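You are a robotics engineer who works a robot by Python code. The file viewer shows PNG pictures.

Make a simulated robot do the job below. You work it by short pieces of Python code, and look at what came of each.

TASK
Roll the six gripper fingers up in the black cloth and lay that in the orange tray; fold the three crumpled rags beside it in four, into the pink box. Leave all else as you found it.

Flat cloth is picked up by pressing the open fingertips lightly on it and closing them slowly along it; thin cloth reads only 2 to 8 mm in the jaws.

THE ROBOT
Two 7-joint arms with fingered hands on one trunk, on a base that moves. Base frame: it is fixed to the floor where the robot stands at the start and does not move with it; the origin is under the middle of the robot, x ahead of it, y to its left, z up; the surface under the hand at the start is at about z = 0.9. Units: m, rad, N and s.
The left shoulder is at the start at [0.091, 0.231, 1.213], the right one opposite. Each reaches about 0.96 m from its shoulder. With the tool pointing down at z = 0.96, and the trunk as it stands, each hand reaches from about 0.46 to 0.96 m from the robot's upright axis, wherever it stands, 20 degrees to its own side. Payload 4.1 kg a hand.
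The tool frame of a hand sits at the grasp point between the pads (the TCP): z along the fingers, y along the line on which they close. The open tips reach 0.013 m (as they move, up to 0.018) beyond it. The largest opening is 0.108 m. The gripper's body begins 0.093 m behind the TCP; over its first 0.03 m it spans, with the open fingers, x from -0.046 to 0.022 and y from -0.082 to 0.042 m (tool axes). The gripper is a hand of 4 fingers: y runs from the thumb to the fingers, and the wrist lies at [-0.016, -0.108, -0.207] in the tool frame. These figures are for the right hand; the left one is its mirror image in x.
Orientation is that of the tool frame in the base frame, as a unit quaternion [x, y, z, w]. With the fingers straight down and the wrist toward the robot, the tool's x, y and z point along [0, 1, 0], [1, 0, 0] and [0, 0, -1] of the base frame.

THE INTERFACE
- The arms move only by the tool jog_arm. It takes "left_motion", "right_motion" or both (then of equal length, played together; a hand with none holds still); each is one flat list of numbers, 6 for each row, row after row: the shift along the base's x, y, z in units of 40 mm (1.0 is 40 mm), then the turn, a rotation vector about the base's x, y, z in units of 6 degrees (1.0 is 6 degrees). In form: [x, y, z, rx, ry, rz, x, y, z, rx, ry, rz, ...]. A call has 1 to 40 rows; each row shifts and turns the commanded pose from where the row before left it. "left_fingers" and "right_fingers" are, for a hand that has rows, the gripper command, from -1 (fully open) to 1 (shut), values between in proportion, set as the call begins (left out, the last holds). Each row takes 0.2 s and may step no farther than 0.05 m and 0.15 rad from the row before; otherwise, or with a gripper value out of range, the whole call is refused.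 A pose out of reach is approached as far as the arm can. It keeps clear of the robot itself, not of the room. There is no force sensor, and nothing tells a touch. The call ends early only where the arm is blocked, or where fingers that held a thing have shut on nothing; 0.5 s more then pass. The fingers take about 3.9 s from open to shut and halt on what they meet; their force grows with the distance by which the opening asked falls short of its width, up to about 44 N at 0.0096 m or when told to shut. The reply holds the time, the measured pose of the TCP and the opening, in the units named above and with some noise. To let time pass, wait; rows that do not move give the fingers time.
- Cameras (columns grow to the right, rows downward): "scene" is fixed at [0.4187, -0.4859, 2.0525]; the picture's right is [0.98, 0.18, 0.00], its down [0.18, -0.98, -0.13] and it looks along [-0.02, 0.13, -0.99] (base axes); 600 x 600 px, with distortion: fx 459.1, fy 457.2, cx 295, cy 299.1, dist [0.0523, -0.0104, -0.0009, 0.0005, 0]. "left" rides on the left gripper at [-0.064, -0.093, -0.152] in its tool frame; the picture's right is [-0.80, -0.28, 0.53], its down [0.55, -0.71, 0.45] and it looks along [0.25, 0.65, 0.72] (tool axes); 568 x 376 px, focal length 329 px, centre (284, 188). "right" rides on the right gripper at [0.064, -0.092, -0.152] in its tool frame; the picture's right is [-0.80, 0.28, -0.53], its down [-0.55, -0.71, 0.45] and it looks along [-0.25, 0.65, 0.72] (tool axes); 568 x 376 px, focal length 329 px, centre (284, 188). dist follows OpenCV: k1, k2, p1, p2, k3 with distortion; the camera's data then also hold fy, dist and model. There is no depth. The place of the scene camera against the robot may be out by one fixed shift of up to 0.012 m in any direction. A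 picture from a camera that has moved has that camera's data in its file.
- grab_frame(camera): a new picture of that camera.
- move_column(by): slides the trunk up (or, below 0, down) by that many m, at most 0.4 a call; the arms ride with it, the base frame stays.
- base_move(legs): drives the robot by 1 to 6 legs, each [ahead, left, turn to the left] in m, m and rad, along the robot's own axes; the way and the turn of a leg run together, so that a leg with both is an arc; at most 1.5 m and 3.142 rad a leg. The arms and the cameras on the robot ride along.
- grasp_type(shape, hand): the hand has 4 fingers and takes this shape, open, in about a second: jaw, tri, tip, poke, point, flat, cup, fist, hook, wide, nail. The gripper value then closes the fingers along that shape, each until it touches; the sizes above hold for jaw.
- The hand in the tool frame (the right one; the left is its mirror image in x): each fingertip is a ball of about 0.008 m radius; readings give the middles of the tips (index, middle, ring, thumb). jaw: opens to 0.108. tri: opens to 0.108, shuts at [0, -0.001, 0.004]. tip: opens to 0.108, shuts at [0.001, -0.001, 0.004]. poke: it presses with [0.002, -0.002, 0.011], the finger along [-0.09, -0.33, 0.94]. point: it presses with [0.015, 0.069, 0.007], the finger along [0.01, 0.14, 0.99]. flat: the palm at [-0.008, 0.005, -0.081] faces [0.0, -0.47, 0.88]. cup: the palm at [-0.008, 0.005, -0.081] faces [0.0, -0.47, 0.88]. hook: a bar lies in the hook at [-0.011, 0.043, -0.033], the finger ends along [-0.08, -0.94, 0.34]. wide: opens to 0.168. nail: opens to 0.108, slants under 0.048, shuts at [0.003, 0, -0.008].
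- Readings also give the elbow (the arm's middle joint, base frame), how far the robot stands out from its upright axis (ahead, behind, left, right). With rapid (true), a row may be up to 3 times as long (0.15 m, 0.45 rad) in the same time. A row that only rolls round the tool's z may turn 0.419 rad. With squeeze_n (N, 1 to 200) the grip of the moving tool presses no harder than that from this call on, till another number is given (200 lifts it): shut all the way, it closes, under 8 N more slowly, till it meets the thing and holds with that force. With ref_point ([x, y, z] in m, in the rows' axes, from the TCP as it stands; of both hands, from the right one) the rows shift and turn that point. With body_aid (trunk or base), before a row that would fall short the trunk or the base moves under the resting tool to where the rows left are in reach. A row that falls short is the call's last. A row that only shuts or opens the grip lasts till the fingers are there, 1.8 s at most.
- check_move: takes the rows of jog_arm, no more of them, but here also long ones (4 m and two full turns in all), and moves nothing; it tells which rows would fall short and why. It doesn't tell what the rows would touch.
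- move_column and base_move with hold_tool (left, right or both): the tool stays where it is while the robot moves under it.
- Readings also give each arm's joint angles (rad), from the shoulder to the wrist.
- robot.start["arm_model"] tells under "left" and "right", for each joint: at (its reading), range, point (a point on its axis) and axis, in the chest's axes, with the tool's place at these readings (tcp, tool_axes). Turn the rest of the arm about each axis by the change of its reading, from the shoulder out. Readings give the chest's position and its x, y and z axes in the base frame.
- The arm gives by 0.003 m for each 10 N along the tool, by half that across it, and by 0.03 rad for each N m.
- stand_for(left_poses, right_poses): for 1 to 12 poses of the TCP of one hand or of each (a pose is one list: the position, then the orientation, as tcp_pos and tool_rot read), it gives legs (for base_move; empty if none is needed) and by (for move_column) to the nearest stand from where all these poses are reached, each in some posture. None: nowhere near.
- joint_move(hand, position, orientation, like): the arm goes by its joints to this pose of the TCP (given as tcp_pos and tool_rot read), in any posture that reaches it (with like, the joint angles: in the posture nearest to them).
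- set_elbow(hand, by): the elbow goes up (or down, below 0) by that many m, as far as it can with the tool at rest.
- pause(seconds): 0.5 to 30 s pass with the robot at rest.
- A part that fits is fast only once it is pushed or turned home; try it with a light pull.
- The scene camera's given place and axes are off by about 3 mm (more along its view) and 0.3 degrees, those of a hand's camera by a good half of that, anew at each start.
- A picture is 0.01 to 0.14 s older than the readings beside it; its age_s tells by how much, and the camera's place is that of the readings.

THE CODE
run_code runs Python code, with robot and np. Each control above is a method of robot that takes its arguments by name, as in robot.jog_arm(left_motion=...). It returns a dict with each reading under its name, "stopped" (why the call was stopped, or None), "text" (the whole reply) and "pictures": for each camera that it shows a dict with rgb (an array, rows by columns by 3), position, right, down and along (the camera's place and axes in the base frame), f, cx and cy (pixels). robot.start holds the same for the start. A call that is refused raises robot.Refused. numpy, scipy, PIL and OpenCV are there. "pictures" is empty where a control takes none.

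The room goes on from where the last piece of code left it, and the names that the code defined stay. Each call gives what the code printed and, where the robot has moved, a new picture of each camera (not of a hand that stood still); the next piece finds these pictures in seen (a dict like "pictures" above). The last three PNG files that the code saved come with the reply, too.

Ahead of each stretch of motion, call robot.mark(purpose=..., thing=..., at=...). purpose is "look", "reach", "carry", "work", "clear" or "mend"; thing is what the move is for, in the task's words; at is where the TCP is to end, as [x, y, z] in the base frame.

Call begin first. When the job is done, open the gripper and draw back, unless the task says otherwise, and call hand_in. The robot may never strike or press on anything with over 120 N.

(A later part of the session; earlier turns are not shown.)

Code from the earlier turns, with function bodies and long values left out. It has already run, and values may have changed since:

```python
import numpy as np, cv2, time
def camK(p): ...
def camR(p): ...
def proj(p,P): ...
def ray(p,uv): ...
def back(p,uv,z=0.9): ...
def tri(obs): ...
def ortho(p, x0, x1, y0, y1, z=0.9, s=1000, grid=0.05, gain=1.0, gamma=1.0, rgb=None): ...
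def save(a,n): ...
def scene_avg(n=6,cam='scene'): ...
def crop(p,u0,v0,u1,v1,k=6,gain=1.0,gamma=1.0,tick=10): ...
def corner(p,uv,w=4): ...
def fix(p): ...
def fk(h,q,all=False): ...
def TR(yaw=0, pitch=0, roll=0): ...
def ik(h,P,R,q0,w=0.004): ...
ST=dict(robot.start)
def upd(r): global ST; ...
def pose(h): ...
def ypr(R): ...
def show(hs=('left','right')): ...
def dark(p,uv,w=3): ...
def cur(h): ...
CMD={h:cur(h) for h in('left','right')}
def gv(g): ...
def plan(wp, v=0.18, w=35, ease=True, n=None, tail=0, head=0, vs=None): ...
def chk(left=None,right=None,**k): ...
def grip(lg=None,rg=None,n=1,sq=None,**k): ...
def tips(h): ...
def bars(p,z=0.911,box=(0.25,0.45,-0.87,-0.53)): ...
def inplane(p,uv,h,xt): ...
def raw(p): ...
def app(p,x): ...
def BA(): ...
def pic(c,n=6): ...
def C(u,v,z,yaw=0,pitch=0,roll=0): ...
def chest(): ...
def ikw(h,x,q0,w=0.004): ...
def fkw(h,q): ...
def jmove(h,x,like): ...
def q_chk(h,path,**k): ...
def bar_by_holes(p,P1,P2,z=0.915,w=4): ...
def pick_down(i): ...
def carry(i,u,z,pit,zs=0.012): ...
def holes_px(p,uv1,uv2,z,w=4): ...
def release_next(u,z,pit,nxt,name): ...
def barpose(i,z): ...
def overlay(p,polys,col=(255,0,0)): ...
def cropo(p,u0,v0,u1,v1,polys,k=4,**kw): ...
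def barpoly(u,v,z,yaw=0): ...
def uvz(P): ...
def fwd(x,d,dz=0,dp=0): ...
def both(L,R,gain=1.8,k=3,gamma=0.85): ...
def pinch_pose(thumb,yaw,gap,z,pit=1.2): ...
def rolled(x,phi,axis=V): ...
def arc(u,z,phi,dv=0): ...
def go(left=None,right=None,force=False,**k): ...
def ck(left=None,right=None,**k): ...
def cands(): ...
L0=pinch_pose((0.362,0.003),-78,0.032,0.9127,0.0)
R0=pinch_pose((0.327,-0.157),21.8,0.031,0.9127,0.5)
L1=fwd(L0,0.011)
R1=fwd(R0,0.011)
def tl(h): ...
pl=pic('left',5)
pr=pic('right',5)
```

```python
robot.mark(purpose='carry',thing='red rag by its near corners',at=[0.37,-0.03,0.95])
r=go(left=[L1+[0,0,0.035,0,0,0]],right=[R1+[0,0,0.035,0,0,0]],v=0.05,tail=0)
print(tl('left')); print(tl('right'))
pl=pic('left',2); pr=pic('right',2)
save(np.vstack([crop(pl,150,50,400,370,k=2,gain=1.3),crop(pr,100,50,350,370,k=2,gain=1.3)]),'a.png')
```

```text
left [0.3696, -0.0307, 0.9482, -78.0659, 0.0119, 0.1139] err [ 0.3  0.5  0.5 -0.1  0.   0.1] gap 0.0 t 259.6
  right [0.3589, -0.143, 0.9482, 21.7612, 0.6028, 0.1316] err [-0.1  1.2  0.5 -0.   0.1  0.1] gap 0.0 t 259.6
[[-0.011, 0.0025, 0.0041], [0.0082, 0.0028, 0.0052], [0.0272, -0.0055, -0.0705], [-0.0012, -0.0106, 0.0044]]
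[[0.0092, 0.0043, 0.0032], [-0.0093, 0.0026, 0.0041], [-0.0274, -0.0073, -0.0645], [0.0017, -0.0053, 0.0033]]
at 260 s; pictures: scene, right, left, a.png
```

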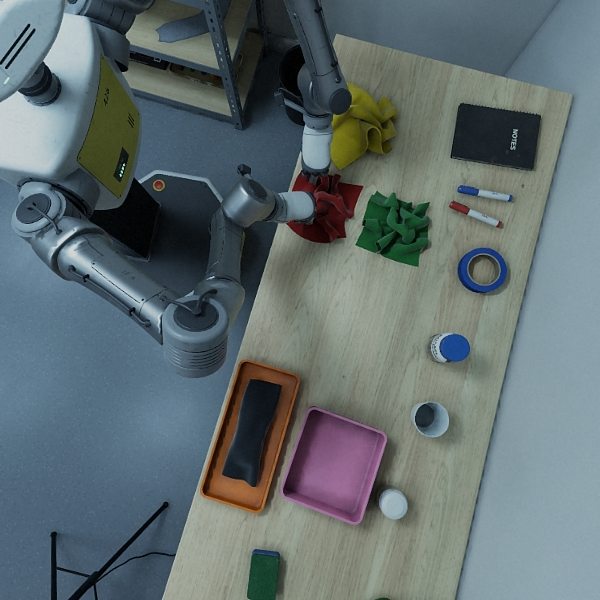

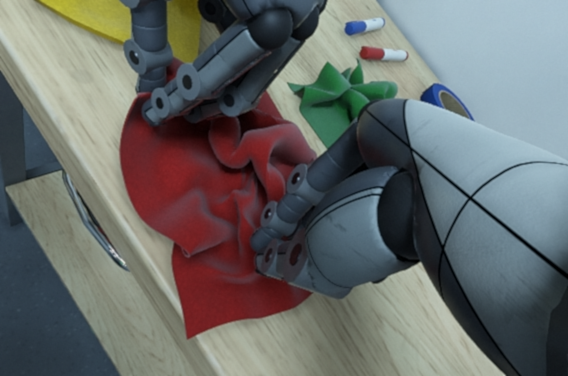

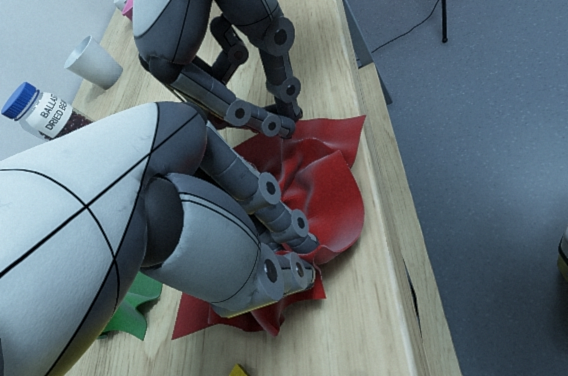

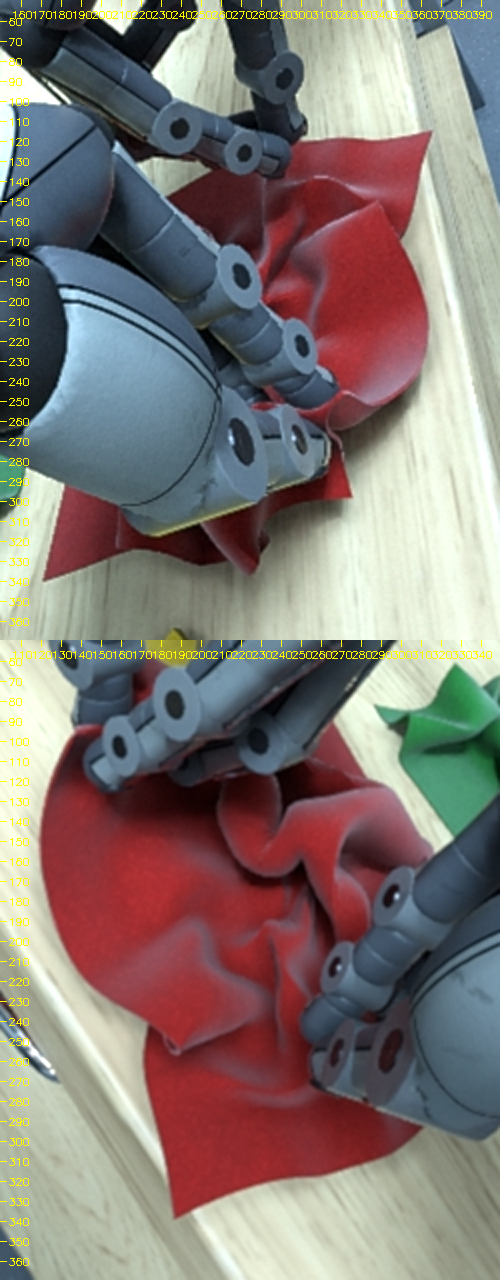

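```python
pl=pic('left',4); pr=pic('right',4); ps=pic('scene',4)
print(tri([(pl,(365.5,115.5)),(pr,(187,338))]))
print(back(pl,[(365.5,115.5)],0.902),back(pr,[(187,338)],0.902))
save(ortho(pl,0.28,0.46,-0.22,-0.02,z=0.902,s=4000,grid=0.02,gain=1.2),'b.png')
save(ortho(pr,0.28,0.46,-0.22,-0.02,z=0.902,s=4000,grid=0.02,gain=1.2),'c.png')
```

```text
(array([ 0.3082, -0.1471,  0.8996]), [0.028023541332730842, 0.12770702229462066])
[[ 0.308  -0.1447  0.902 ]] [[ 0.3074 -0.1467  0.902 ]]
at 262 s; pictures: b.png, c.png
```

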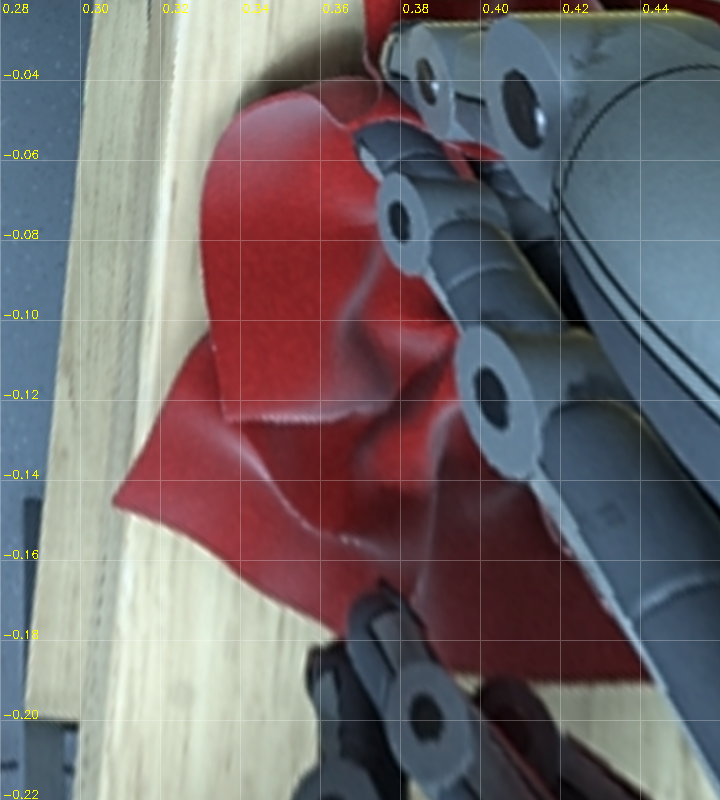

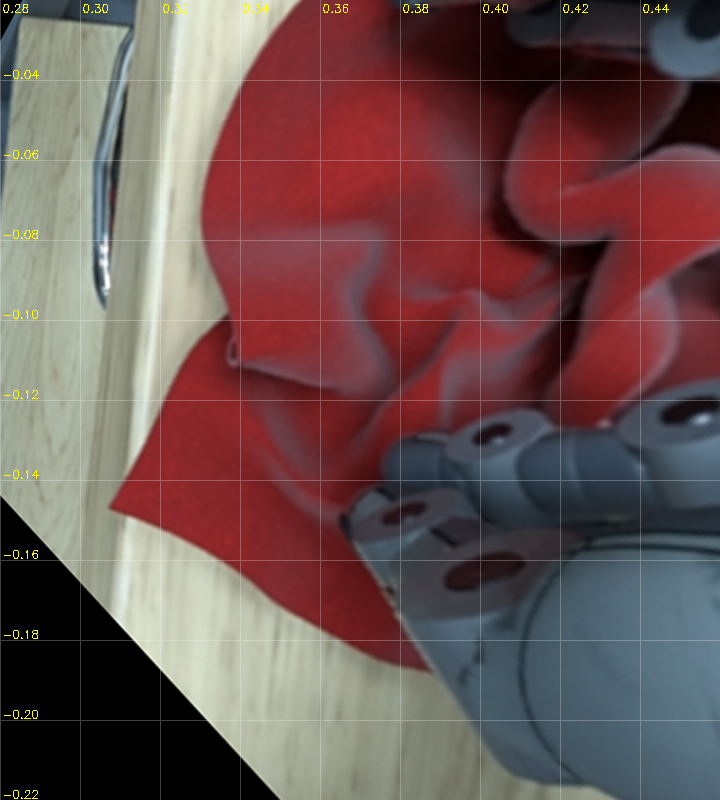

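```python
R0=pinch_pose((0.3235,-0.1425),-8,0.039,0.9127,0.8)
robot.mark(purpose='mend',thing='near right corner of the red rag',at=[float(v) for v in R0[:3]])
wp=[R0+[0,0,0.03,0,0,0],R0+[0,0,0.012,0,0,0],R0]
print(ck(right=wp,vs=[0.05,0.05,0.025],w=24))
r=go(right=wp,vs=[0.05,0.05,0.025],w=24,rg=0.039,tail=1)
print(tips('right'))
pl=pic('left',2); pr=pic('right',2)
save(np.vstack([crop(pl,200,40,420,220,k=4,gain=1.3),crop(pr,160,160,380,340,k=4,gain=1.3)]),'a.png')
```

```text
(12, 'every row is in reach')
  right [0.3509, -0.1455, 0.9142, -8.0275, 0.56, 0.1205] err [ 0.2  0.8  1.5 -0.  -0.2  0.1] gap 0.0383 t 264.7
[[ 0.3795 -0.1408  0.9094]
 [ 0.3781 -0.1582  0.9108]
 [ 0.3399 -0.1716  0.9742]
 [ 0.3233 -0.144   0.911 ]]
at 265 s; pictures: scene, right, a.png
```

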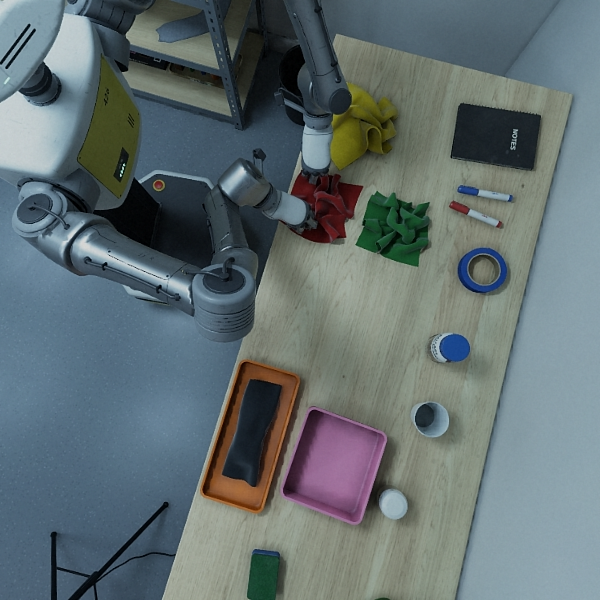

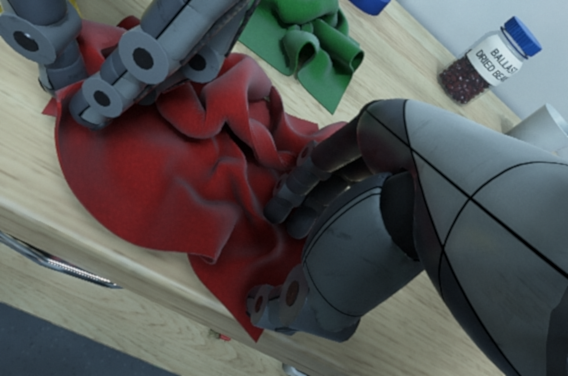

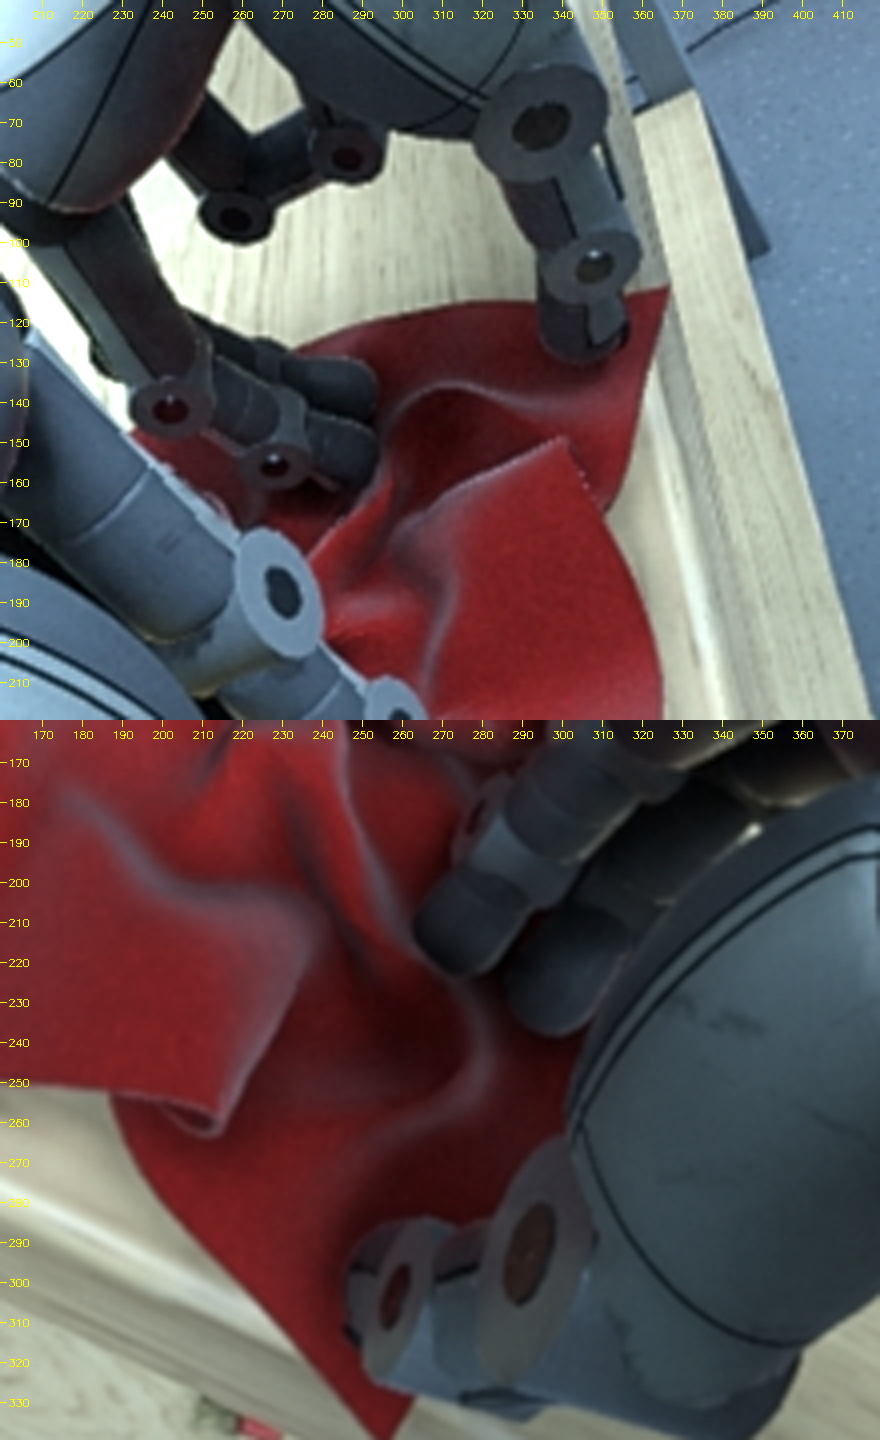

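```python
R1=fwd(R0,0.012,dp=0.3)
robot.mark(purpose='work',thing='pinch the near right corner of the red rag',at=[float(v) for v in R1[:3]])
r=go(right=[R1],rg=0,sq=15,n=7,ease=False,tail=3)
print(tl('right'))
pl=pic('left',2); pr=pic('right',2)
save(np.vstack([crop(pl,200,40,420,220,k=4,gain=1.3),crop(pr,160,160,380,340,k=4,gain=1.3)]),'a.png')
```

```text
right [0.3623, -0.1471, 0.9151, -8.1154, 0.9589, 0.2306] err [-0.3  0.9  2.4 -0.1 -0.1  0.2] gap 0.0 t 267.2
[[0.0091, 0.0024, 0.0044], [-0.0077, 0.0011, 0.0042], [-0.0269, -0.0068, -0.0657], [0.0011, -0.0105, 0.0037]]
at 267 s; pictures: scene, right, a.png
```

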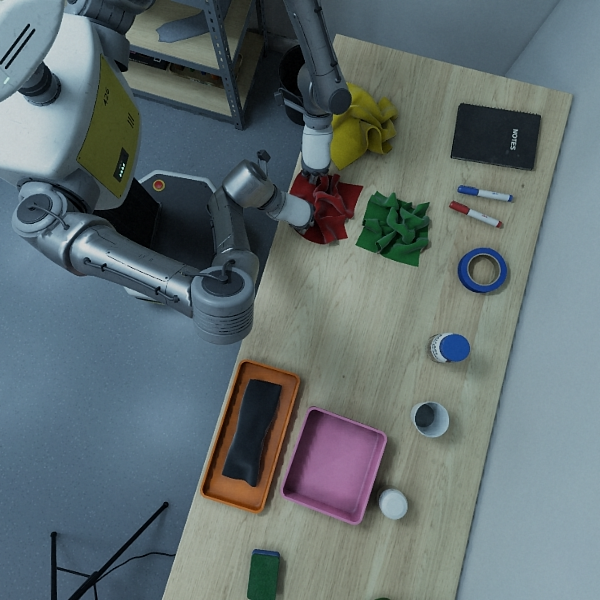

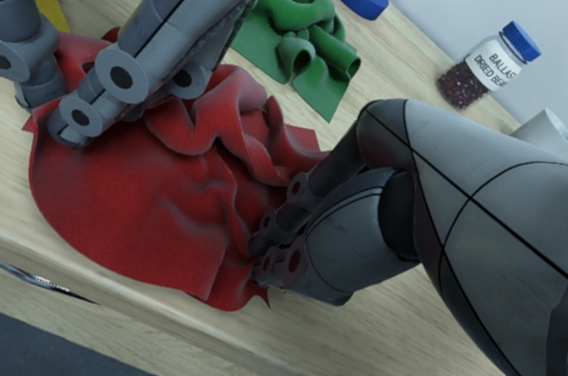

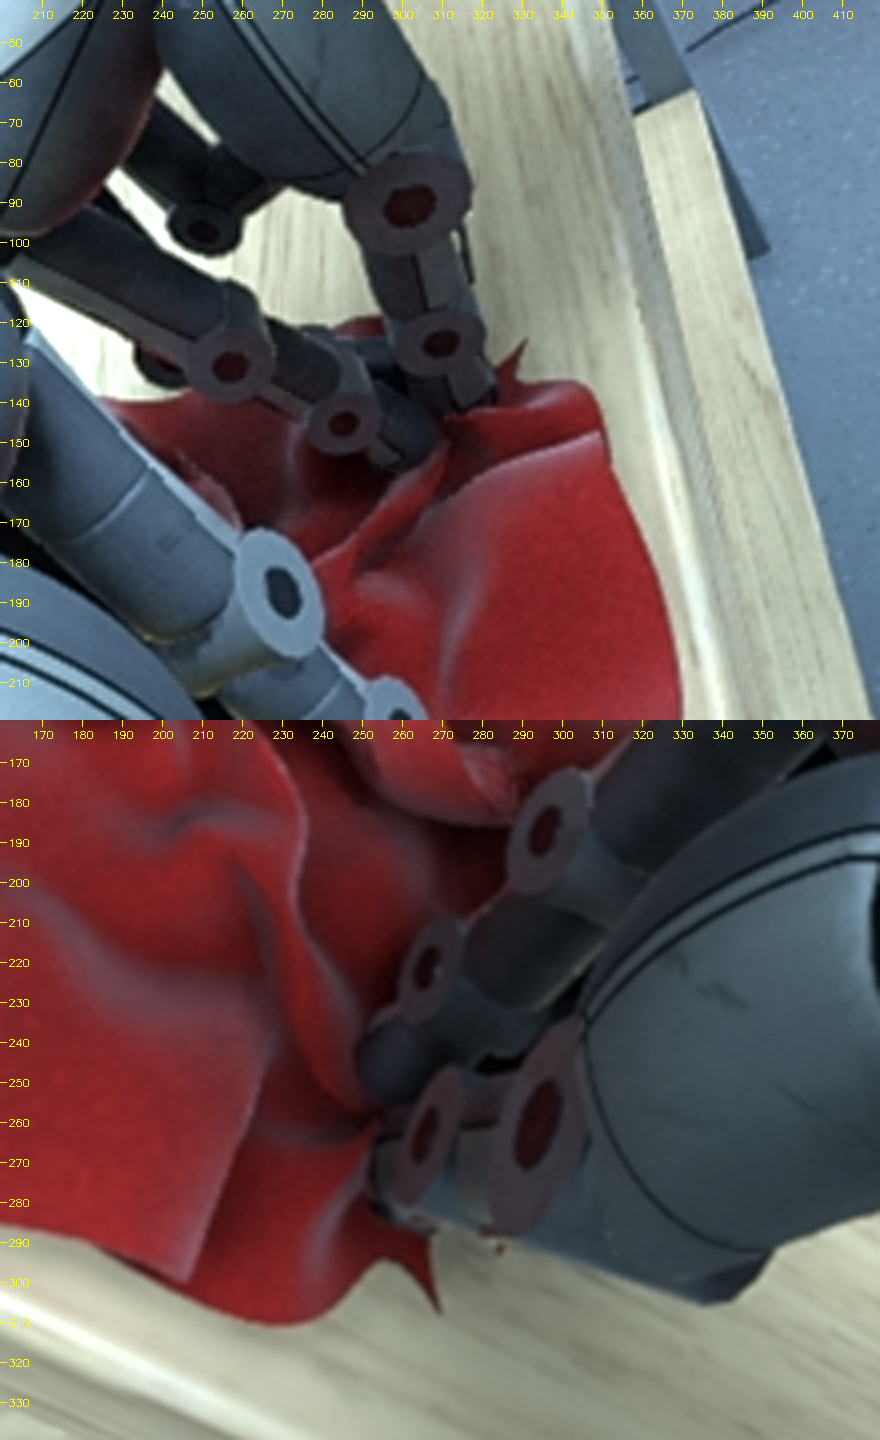

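```python
robot.mark(purpose='carry',thing='red rag by its near corners',at=[0.363,-0.15,0.95])
r=go(right=[R1+[0,-0.004,0.035,0,0,0]],v=0.05,tail=0)
print(tl('right'))
pl=pic('left',2); pr=pic('right',2)
save(np.vstack([crop(pl,200,40,420,220,k=4,gain=1.3),crop(pr,160,160,380,340,k=4,gain=1.3)]),'a.png')
```

```text
right [0.3629, -0.1511, 0.9484, -8.0261, 1.1427, -0.0823] err [ 0.3  0.9  0.7 -0.   0.  -0.1] gap 0.0 t 268.7
[[0.0091, 0.0024, 0.0044], [-0.0077, 0.0011, 0.0042], [-0.0271, -0.0044, -0.0701], [0.0011, -0.0108, 0.0049]]
at 269 s; pictures: scene, right, a.png
```

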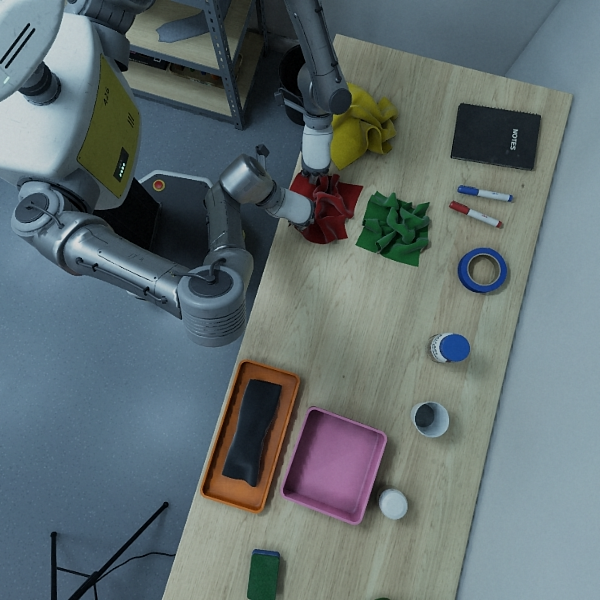

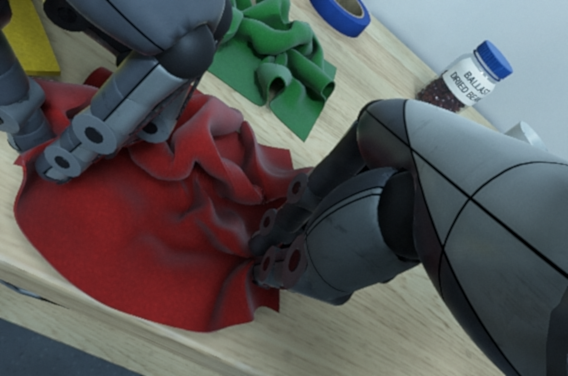

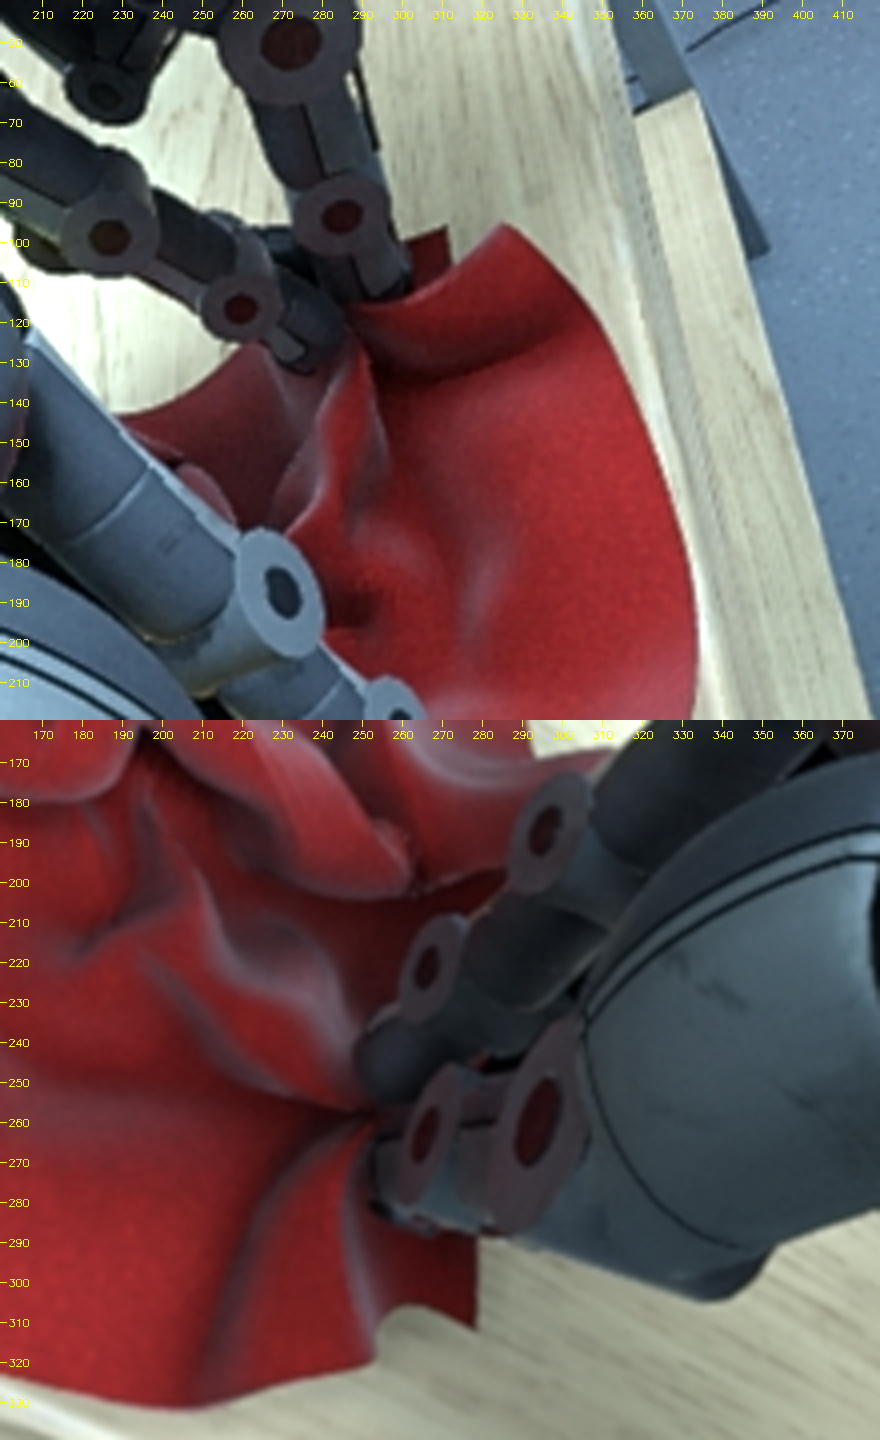

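```python
print(robot.start['arm_model']['left'].keys() if isinstance(robot.start['arm_model']['left'],dict) else robot.start['arm_model']['left'])
show()
```

```text
dict_keys(['at', 'range', 'point', 'axis', 'slides', 'tcp', 'tool_axes'])
left [0.3697, -0.0305, 0.948] [-78.1  -0.    0. ] gap 0.0 q [2.238, 0.6, -2.527, 1.831, -2.382, -0.37, -1.934] elb [0.221, 0.16, 1.45]
right [0.3629, -0.1511, 0.9484] [-8.   1.1 -0.1] gap 0.0 q [1.855, 0.75, -2.016, 2.386, 0.813, -1.318, 2.379] elb [0.27, -0.438, 1.34]
t 268.7 stopped None base [-0.1734, -0.1074, 0.017] chest [-0.166, -0.1031, 1.1883]
at 269 s; pictures: none, as the robot has not moved
```

```python
print(robot.start['arm_model']['left']['range'],robot.start['arm_model']['right']['range'])
def trace(h,wps,q=None,x0=None,steps=8,pr=True):
    q=np.array(ST[h+'_joint_angles'] if q is None else q,float) if (q is not None or h+'_joint_angles' in ST) else None
    x=CMD[h].copy() if x0 is None else np.array(x0,float)
    for w in wps:
        w=np.array(w,float); mx=0
        for s in np.linspace(0,1,steps+1)[1:]:
            q2,e,pts=ikw(h,x+(w-x)*s,q); mx=max(mx,np.abs(q2-q).max()); q=q2
        x=w
        if pr: print(h,w.round(3).tolist(),'q',q.round(2).tolist(),'e',np.round(e,4),'maxstep %.2f'%mx,'elb',pts[3].round(2))
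    return q
print([k for k in ST.keys()])
```

```text
[[-1.15192, 2.96706], [-0.40143, 2.56563], [-2.56563, 2.56563], [0.03491, 2.51327], [-2.86234, 2.86234], [-2.00713, 2.00713], [-3.00197, 3.00197]] [[-1.15192, 2.96706], [-0.40143, 2.56563], [-2.56563, 2.56563], [0.03491, 2.51327], [-2.86234, 2.86234], [-2.00713, 2.00713], [-3.00197, 3.00197]]
['stopped', 'text', 't', 'left_tcp_pos', 'left_tool_rot', 'left_finger_gap', 'left_shape', 'left_fingertips', 'left_joint angles', 'left_elbow', 'right_tcp_pos', 'right_tool_rot', 'right_finger_gap', 'right_shape', 'right_fingertips', 'right_joint angles', 'right_elbow', 'trunk travel left (down, up)', 'robot x, y, heading', 'stands out', 'chest position', 'chest axes', 'pictures', 'arm_model', "right joints allow a turn about the tool's z of", "left joints allow a turn about the tool's z of", 'stopped in row 4 (left hand)', 'right hand out of reach, approached as far as the arm can']
at 269 s; pictures: none, as the robot has not moved
```

```python
def trace(h,wps,q=None,x0=None,steps=8,pr=True):
    q=np.array(ST[h+'_joint angles'] if q is None else q,float)
    x=CMD[h].copy() if x0 is None else np.array(x0,float)
    for w in wps:
        w=np.array(w,float); mx=0
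        for s in np.linspace(0,1,steps+1)[1:]:
            q2,e,pts=ikw(h,x+(w-x)*s,q); mx=max(mx,np.abs(q2-q).max()); q=q2
        x=w
        if pr: print(h,w.round(3).tolist(),'q',q.round(2).tolist(),'e',np.round(e,4),'maxstep %.2f'%mx,'elb',pts[3].round(2))
    return q
for yl in (-78,-65,-50):
  for yc in(-0.2,-0.3):
    print('---',yl,yc)
    Lw=[[0.385,-0.05,1.05,-78,0,0],[0.40,yc+0.1,1.16,yl,0,0],[0.50,yc+0.1,1.04,yl,0,0],[0.40,yc+0.1,0.92,yl,0,0]]
    trace('left',Lw); print(ck(left=Lw))
for yc in(-0.2,-0.3):
    Rw=[[0.38,-0.2,1.05,10,0,0],[0.39,yc-0.1,1.16,20,0,0],[0.49,yc-0.1,1.04,20,0,0],[0.39,yc-0.1,0.92,20,0,0]]
    trace('right',Rw); print(ck(right=Rw))
print(ST['trunk travel left (down, up)'])
```

```text
--- -78 -0.2
left [0.385, -0.05, 1.05, -78.0, 0.0, 0.0] q [2.44, 0.6, -2.52, 1.79, -2.58, -0.51, -1.58] e 0.0001 maxstep 0.12 elb [0.17 0.14 1.51]
left [0.4, -0.1, 1.16, -78.0, 0.0, 0.0] q [2.59, 0.54, -2.5, 1.63, -2.68, -0.7, -1.28] e 0.0001 maxstep 0.04 elb [0.13 0.11 1.54]
left [0.5, -0.1, 1.04, -78.0, 0.0, 0.0] q [2.25, 0.4, -2.51, 1.29, -2.66, -0.72, -1.41] e 0.0001 maxstep 0.05 elb [0.23 0.09 1.44]
left [0.4, -0.1, 0.92, -78.0, 0.0, 0.0] q [2.15, 0.43, -2.43, 1.65, -2.44, -0.34, -1.77] e 0.0001 maxstep 0.06 elb [0.25 0.11 1.41]
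(16, 'every row is in reach')
--- -78 -0.3
left [0.385, -0.05, 1.05, -78.0, 0.0, 0.0] q [2.44, 0.6, -2.52, 1.79, -2.58, -0.51, -1.58] e 0.0001 maxstep 0.12 elb [0.17 0.14 1.51]
left [0.4, -0.2, 1.16, -78.0, 0.0, 0.0] q [2.6, 0.35, -2.42, 1.48, -2.62, -0.69, -1.16] e 0.0001 maxstep 0.05 elb [0.13 0.04 1.53]
left [0.5, -0.2, 1.04, -78.0, 0.0, 0.0] q [2.26, 0.21, -2.47, 1.14, -2.65, -0.71, -1.26] e 0.0001 maxstep 0.05 elb [0.22 0.02 1.42]
left [0.4, -0.2, 0.92, -78.0, 0.0, 0.0] q [2.19, 0.22, -2.39, 1.51, -2.4, -0.33, -1.61] e 0.0001 maxstep 0.06 elb [0.24 0.02 1.4 ]
(18, 'every row is in reach')
--- -65 -0.2
left [0.385, -0.05, 1.05, -78.0, 0.0, 0.0] q [2.44, 0.6, -2.52, 1.79, -2.58, -0.51, -1.58] e 0.0001 maxstep 0.12 elb [0.17 0.14 1.51]
left [0.4, -0.1, 1.16, -65.0, 0.0, 0.0] q [2.66, 0.51, -2.54, 1.7, -2.63, -0.56, -1.12] e 0.0001 maxstep 0.06 elb [0.11 0.09 1.55]
left [0.5, -0.1, 1.04, -65.0, 0.0, 0.0] q [2.31, 0.38, -2.54, 1.39, -2.61, -0.54, -1.26] e 0.0001 maxstep 0.05 elb [0.22 0.08 1.45]
left [0.4, -0.1, 0.92, -65.0, 0.0, 0.0] q [2.16, 0.46, -2.41, 1.72, -2.3, -0.16, -1.74] e 0.0001 maxstep 0.08 elb [0.25 0.11 1.42]
(16, 'every row is in reach')
--- -65 -0.3
left [0.385, -0.05, 1.05, -78.0, 0.0, 0.0] q [2.44, 0.6, -2.52, 1.79, -2.58, -0.51, -1.58] e 0.0001 maxstep 0.12 elb [0.17 0.14 1.51]
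left [0.4, -0.2, 1.16, -65.0, 0.0, 0.0] q [2.67, 0.32, -2.46, 1.56, -2.59, -0.55, -0.98] e 0.0001 maxstep 0.08 elb [0.11 0.02 1.54]
left [0.5, -0.2, 1.04, -65.0, 0.0, 0.0] q [2.32, 0.19, -2.51, 1.24, -2.6, -0.54, -1.09] e 0.0001 maxstep 0.05 elb [0.21 0.   1.43]
left [0.4, -0.2, 0.92, -65.0, 0.0, 0.0] q [2.22, 0.22, -2.38, 1.57, -2.27, -0.16, -1.55] e 0.0001 maxstep 0.08 elb [0.23 0.02 1.41]
(18, 'every row is in reach')
--- -50 -0.2
left [0.385, -0.05, 1.05, -78.0, 0.0, 0.0] q [2.44, 0.6, -2.52, 1.79, -2.58, -0.51, -1.58] e 0.0001 maxstep 0.12 elb [0.17 0.14 1.51]
left [0.4, -0.1, 1.16, -50.0, 0.0, 0.0] q [2.72, 0.48, -2.55, 1.79, -2.71, -0.38, -0.8] e 0.0001 maxstep 0.13 elb [0.09 0.08 1.56]
left [0.5, -0.1, 1.04, -50.0, 0.0, 0.0] q [2.36, 0.36, -2.55, 1.5, -2.66, -0.33, -0.98] e 0.0001 maxstep 0.05 elb [0.2  0.06 1.47]
left [0.4, -0.1, 0.92, -50.0, 0.0, 0.0] q [1.67, 0.8, -1.75, 1.76, -1.8, 0.56, -2.53] e 0.0001 maxstep 0.83 elb [0.27 0.28 1.28]
(21, 'every row is in reach')
--- -50 -0.3
left [0.385, -0.05, 1.05, -78.0, 0.0, 0.0] q [2.44, 0.6, -2.52, 1.79, -2.58, -0.51, -1.58] e 0.0001 maxstep 0.12 elb [0.17 0.14 1.51]
left [0.4, -0.2, 1.16, -50.0, 0.0, 0.0] q [2.75, 0.24, -2.52, 1.62, -2.57, -0.43, -0.72] e 0.0001 maxstep 0.13 elb [ 0.08 -0.01  1.54]
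left [0.5, -0.2, 1.04, -50.0, 0.0, 0.0] q [2.39, 0.14, -2.55, 1.34, -2.6, -0.37, -0.81] e 0.0001 maxstep 0.05 elb [ 0.19 -0.02  1.45]
left [0.4, -0.2, 0.92, -50.0, 0.0, 0.0] q [2.23, 0.22, -2.37, 1.61, -1.97, 0.01, -1.63] e 0.0002 maxstep 0.24 elb [0.23 0.02 1.41]
(18, "left hand would fall short: row 12, 13, 14, 15, 17, 18 (row 12: the arm would meet the robot's body; short by 0.026 m and 0.0 rad; the last pose is in")
right [0.38, -0.2, 1.05, 10.0, 0.0, 0.0] q [1.59, 1.11, -1.48, 2.42, 0.98, -1.31, 1.63] e 0.0001 maxstep 0.33 elb [ 0.21 -0.57  1.3 ]
right [0.39, -0.3, 1.16, 20.0, 0.0, 0.0] q [1.58, 1.43, -1.17, 2.34, 1.41, -1.2, 1.04] e 0.0001 maxstep 0.08 elb [ 0.12 -0.64  1.32]
right [0.49, -0.3, 1.04, 20.0, 0.0, 0.0] q [1.31, 1.21, -1.22, 2.08, 1.12, -1.08, 0.95] e 0.0 maxstep 0.05 elb [ 0.18 -0.62  1.24]
right [0.39, -0.3, 0.92, 20.0, 0.0, 0.0] q [0.94, 1.24, -1.2, 2.35, 0.68, -1.1, 1.17] e 0.0001 maxstep 0.06 elb [ 0.13 -0.65  1.15]
(17, 'every row is in reach')
right [0.38, -0.2, 1.05, 10.0, 0.0, 0.0] q [1.59, 1.11, -1.48, 2.42, 0.98, -1.31, 1.63] e 0.0001 maxstep 0.33 elb [ 0.21 -0.57  1.3 ]
right [0.39, -0.4, 1.16, 20.0, 0.0, 0.0] q [1.27, 1.61, -0.88, 2.28, 1.53, -1.18, 0.75] e 0.0001 maxstep 0.12 elb [ 0.05 -0.68  1.3 ]
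right [0.49, -0.4, 1.04, 20.0, 0.0, 0.0] q [1.16, 1.38, -1.08, 2.03, 1.24, -1.01, 0.7] e 0.0 maxstep 0.04 elb [ 0.12 -0.66  1.23]
right [0.39, -0.4, 0.92, 20.0, 0.0, 0.0] q [0.63, 1.39, -0.87, 2.3, 0.83, -0.97, 0.88] e 0.0001 maxstep 0.07 elb [ 0.05 -0.69  1.15]
(20, 'every row is in reach')
[-0.695, 0.245]
at 269 s; pictures: scene
```

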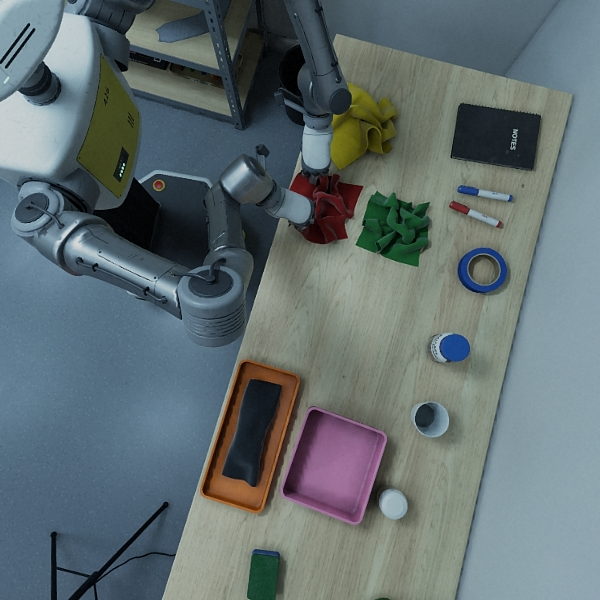

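```python
robot.mark(purpose='carry',thing='red rag, hanging, to the free part of the table',at=[0.40,-0.215,1.18])
Lw=[[0.38,-0.05,1.07,-77,0,0],[0.40,-0.215,1.18,-74,0,0]]
Rw=[[0.37,-0.205,1.07,8,0,0],[0.385,-0.39,1.18,18,0,0]]
r=go(left=Lw,right=Rw,vs=[0.12,0.14],w=25,tail=2)
show()
pl=pic('left',2); pr=pic('right',2); ps=pic('scene',2)
save(crop(ps,220,180,420,380,k=4),'a.png')
```

```text
left [0.3992, -0.2185, 1.1811, -74.2583, 0.1291, 0.0978] err [-0.8 -3.5  1.1 -0.3  0.1  0.1] gap 0.0 t 272.6
  right [0.3853, -0.3883, 1.1809, 18.1384, 0.211, 0.2944] err [0.3 1.7 0.9 0.1 0.2 0.3] gap 0.0 t 272.6
left [0.3992, -0.2185, 1.1811] [-74.3   0.1   0.1] gap 0.0 q [2.672, 0.295, -2.489, 1.454, -2.524, -0.723, -1.126] elb [0.103, 0.01, 1.536]
right [0.3853, -0.3883, 1.1809] [18.1  0.2  0.3] gap 0.0 q [2.283, 1.632, -1.993, 2.302, 1.578, -0.929, 0.831] elb [0.02, -0.658, 1.395]
t 272.6 stopped None base [-0.1734, -0.1074, 0.017] chest [-0.1671, -0.1056, 1.1878]
at 273 s; pictures: scene, right, left, a.png
```

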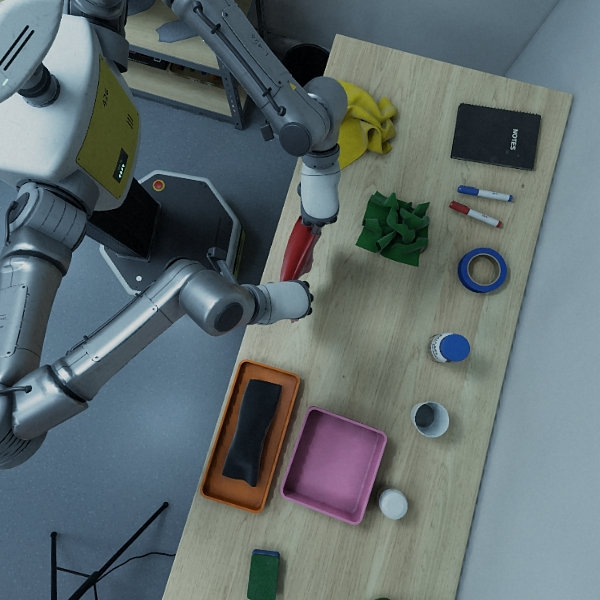

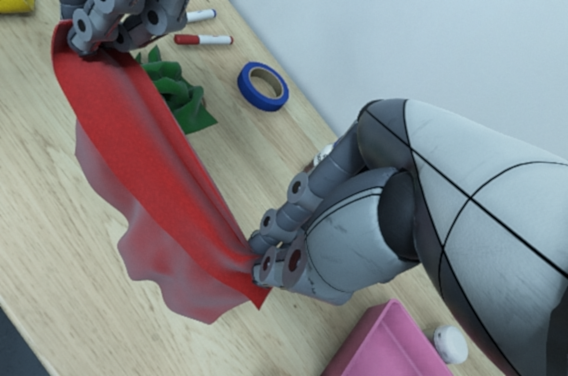

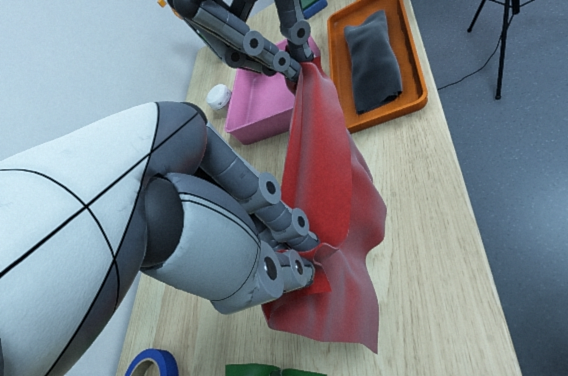

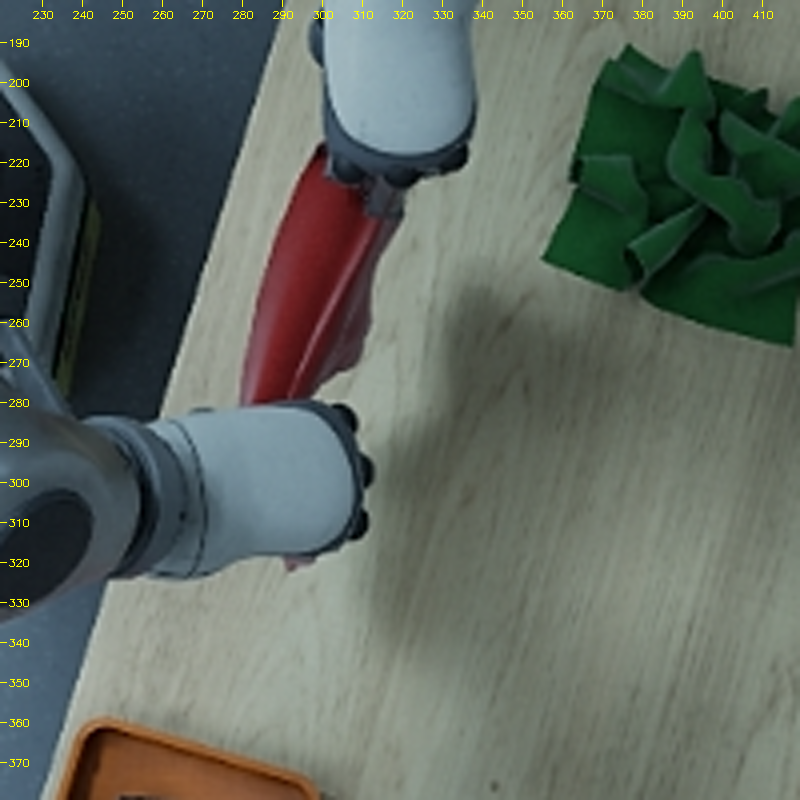

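```python
pl=pic('left',4); pr=pic('right',4); ps=pic('scene',4)
save(crop(pl,240,20,420,376,k=3,gain=1.2,tick=20),'a.png')
save(crop(pr,30,0,300,340,k=3,gain=1.2,tick=20),'b.png')
show()
```

```text
left [0.3992, -0.2185, 1.1811] [-74.3   0.1   0.1] gap 0.0 q [2.672, 0.295, -2.489, 1.454, -2.524, -0.723, -1.126] elb [0.103, 0.01, 1.536]
right [0.3853, -0.3883, 1.1809] [18.1  0.2  0.3] gap 0.0 q [2.283, 1.632, -1.993, 2.302, 1.578, -0.929, 0.831] elb [0.02, -0.658, 1.395]
t 272.6 stopped None base [-0.1734, -0.1074, 0.017] chest [-0.1671, -0.1056, 1.1878]
at 274 s; pictures: a.png, b.png
```

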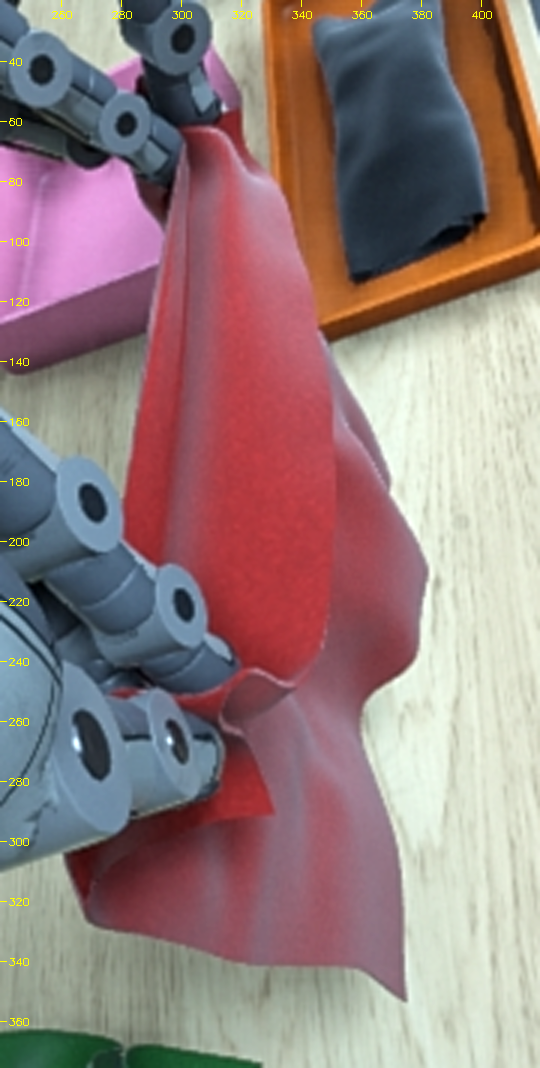

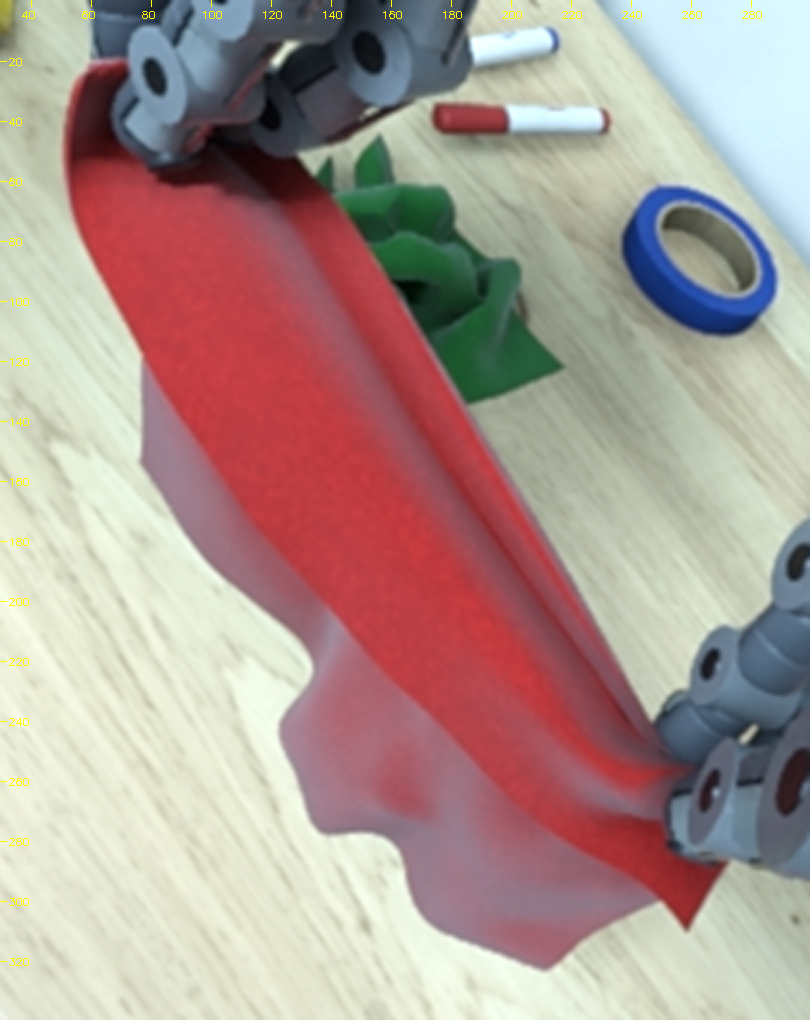

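```python
print('BL',tri([(pl,(374.5,353)),(pr,(77,153))]))
print('BR',tri([(ps,(291.5,322)),(pr,(212,322))]))
print('TR',tri([(pl,(320,56)),(pr,(258.5,309))]))
print('bulge',tri([(pl,(381,210)),(pr,(137,277))]),tri([(pl,(376,240)),(pr,(123,243))]),tri([(pl,(360,260)),(pr,(134,222))]))
# stereo of the top (near) edge and the far ridge
def curve3(pa,ca,pb,cb):
    ca=np.array(ca,float); cb=np.array(cb,float)
    t=np.linspace(0,1,400); s=np.r_[0,np.cumsum(np.linalg.norm(np.diff(cb,axis=0),axis=1))]; s/=s[-1]
    B=np.c_[np.interp(t,s,cb[:,0]),np.interp(t,s,cb[:,1])]
    out=[]
    for a in ca:
        res=[tri([(pa,a),(pb,b)]) for b in B]; e=[sum(r[1]) for r in res]; i=int(np.argmin(e)); out.append(np.r_[res[i][0],e[i]])
    return np.array(out)
print(tips('left'),tips('right'))
for z in (1.17,1.16,1.15): print(z,back(pl,[(330,290),(338,248),(349,220),(350,170),(343,120),(332,82)],z).round(3).tolist())
for z in (1.17,1.16,1.15): print(z,back(pr,[(57,22),(53,60),(77,118),(110,170),(143,208),(200,265),(248,300)],z).round(3).tolist())
```

```text
BL (array([ 0.4272, -0.1876,  0.9739]), [0.43656569245262883, 0.4424520083751663])
BR (array([ 0.3966, -0.416 ,  1.0091]), [0.03690943586417196, 0.1048585030587074])
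TR (array([ 0.3659, -0.4052,  1.1572]), [0.22262599215001322, 0.3194349609967522])
bulge (array([ 0.3839, -0.3342,  0.9812]), [0.3411257559436161, 0.42394336560335844]) (array([ 0.3965, -0.2988,  0.9828]), [0.9991777161760559, 1.186895964359177]) (array([ 0.4232, -0.2852,  0.9719]), [0.5445462990259422, 0.6021107545886455])
[[ 0.3894 -0.2242  1.1771]
 [ 0.4076 -0.2199  1.1747]
 [ 0.4237 -0.2057  1.2516]
 [ 0.3951 -0.2102  1.1778]] [[ 0.3851 -0.3782  1.1767]
 [ 0.3888 -0.3952  1.1767]
 [ 0.3894 -0.4158  1.2508]
 [ 0.3747 -0.3906  1.176 ]]
1.17 [[0.381, -0.197, 1.17], [0.373, -0.218, 1.17], [0.363, -0.233, 1.17], [0.357, -0.266, 1.17], [0.355, -0.308, 1.17], [0.357, -0.349, 1.17]]
1.16 [[0.385, -0.2, 1.16], [0.376, -0.223, 1.16], [0.367, -0.238, 1.16], [0.36, -0.273, 1.16], [0.357, -0.318, 1.16], [0.359, -0.362, 1.16]]
1.15 [[0.389, -0.203, 1.15], [0.38, -0.227, 1.15], [0.37, -0.244, 1.15], [0.363, -0.281, 1.15], [0.36, -0.328, 1.15], [0.362, -0.374, 1.15]]
1.17 [[0.389, -0.202, 1.17], [0.37, -0.226, 1.17], [0.357, -0.263, 1.17], [0.351, -0.296, 1.17], [0.35, -0.321, 1.17], [0.352, -0.363, 1.17], [0.358, -0.394, 1.17]]
1.16 [[0.396, -0.193, 1.16], [0.376, -0.218, 1.16], [0.362, -0.257, 1.16], [0.356, -0.292, 1.16], [0.355, -0.319, 1.16], [0.357, -0.363, 1.16], [0.363, -0.396, 1.16]]
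1.15 [[0.403, -0.183, 1.15], [0.382, -0.21, 1.15], [0.367, -0.251, 1.15], [0.36, -0.288, 1.15], [0.359, -0.317, 1.15], [0.361, -0.363, 1.15], [0.368, -0.399, 1.15]]
at 274 s; pictures: none, as the robot has not moved
```

```python
Lw=[[0.385,-0.25,1.125,-74,0,0],[0.45,-0.257,1.06,-74,0,0],[0.56,-0.266,0.99,-74,0,0]]
Rw=[[0.371,-0.418,1.097,18,0,0],[0.436,-0.425,1.032,18,0,0],[0.541,-0.434,0.965,18,0,0]]
print(ck(left=Lw,right=Rw,v=0.1))
robot.mark(purpose='work',thing='lay the lower half of the red rag on the table',at=Lw[-1][:3])
r=go(left=Lw,right=Rw,v=0.1,tail=1)
show()
pl=pic('left',2); pr=pic('right',2); ps=pic('scene',2)
save(ortho(ps,0.3,0.7,-0.55,-0.15,z=0.902,s=2000,grid=0.05),'a.png')
save(ortho(pr,0.3,0.7,-0.55,-0.15,z=0.902,s=2000,grid=0.05),'b.png')
save(ortho(pl,0.3,0.7,-0.55,-0.15,z=0.902,s=2000,grid=0.05),'c.png')
```

```text
(17, "left hand would fall short: row 16, 17 (row 16: the arm would meet the robot's body; short by 0.016 m and 0.0 rad; another posture of the arm reaches ")
Traceback (most recent call last):
  File "code106", line 6, in <module>
    r=go(left=Lw,right=Rw,v=0.1,tail=1)
  File "code75", line 8, in go
    if 'every row is in reach' not in t and not force: raise Exception(t)
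                                                       ^^^^^^^^^^^^^^^^^^
Exception: left hand would fall short: row 16, 17 (row 16: the arm would meet the robot's body; short by 0.016 m and 0.0 rad; another posture of the arm reaches the last pose; with body_aid the robot looks for a place from which the rows are in reach)
left fingertips at the last pose, as now bent (base frame): [[0.551, -0.271, 0.987], [0.568, -0.267, 0.985], [0.585, -0.253, 1.062], [0.557, -0.257, 0.987]]
right fingertips at the last pose, as now bent (base frame): [[0.541, -0.422, 0.962], [0.545, -0.44, 0.962], [0.546, -0.46, 1.037], [0.531, -0.435, 0.962]]
at 274 s; pictures: scene
```

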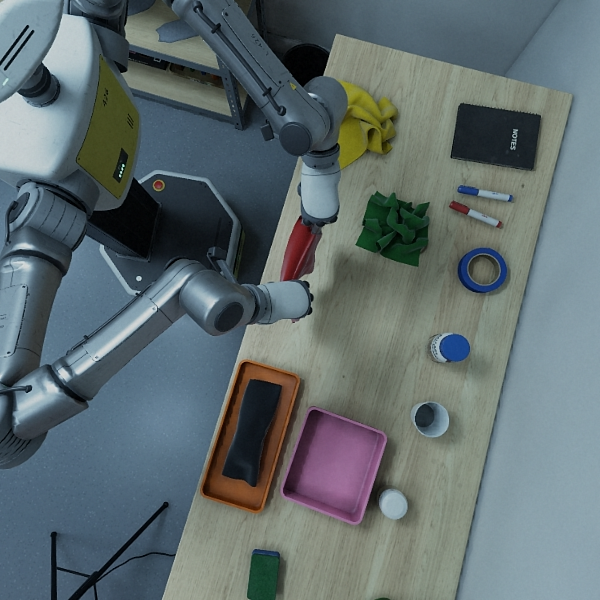

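```python
for pit,rol,dy,dx in[(10,0,0,0),(15,0,0,0),(10,0,0.015,-0.015),(0,0,0.02,-0.02),(8,8,0,0),(8,-8,0,0)]:
    Lw=[[0.385+dx,-0.25+dy,1.125,-74,0,0],[0.45+dx,-0.257+dy,1.06,-74,pit/2,rol/2],[0.56+dx,-0.266+dy,0.99,-74,pit,rol],[0.50+dx,-0.266+dy,0.99,-74,pit,0],[0.42+dx,-0.26+dy,0.913,-74,0,0]]
    print(pit,rol,dy,dx,ck(left=Lw,v=0.12))
print(TR(-74,0,8)[:,2],TR(-74,8,0)[:,2])
```

```text
10 0 0 0 (21, 'every row is in reach')
15 0 0 0 (21, 'every row is in reach')
10 0 0.015 -0.015 (21, 'every row is in reach')
0 0 0.02 -0.02 (21, 'every row is in reach')
8 8 0 0 (21, 'every row is in reach')
8 -8 0 0 (21, 'every row is in reach')
[ 0.1338  0.0384 -0.9903] [ 0.0384 -0.1338 -0.9903]
at 274 s; pictures: scene
```

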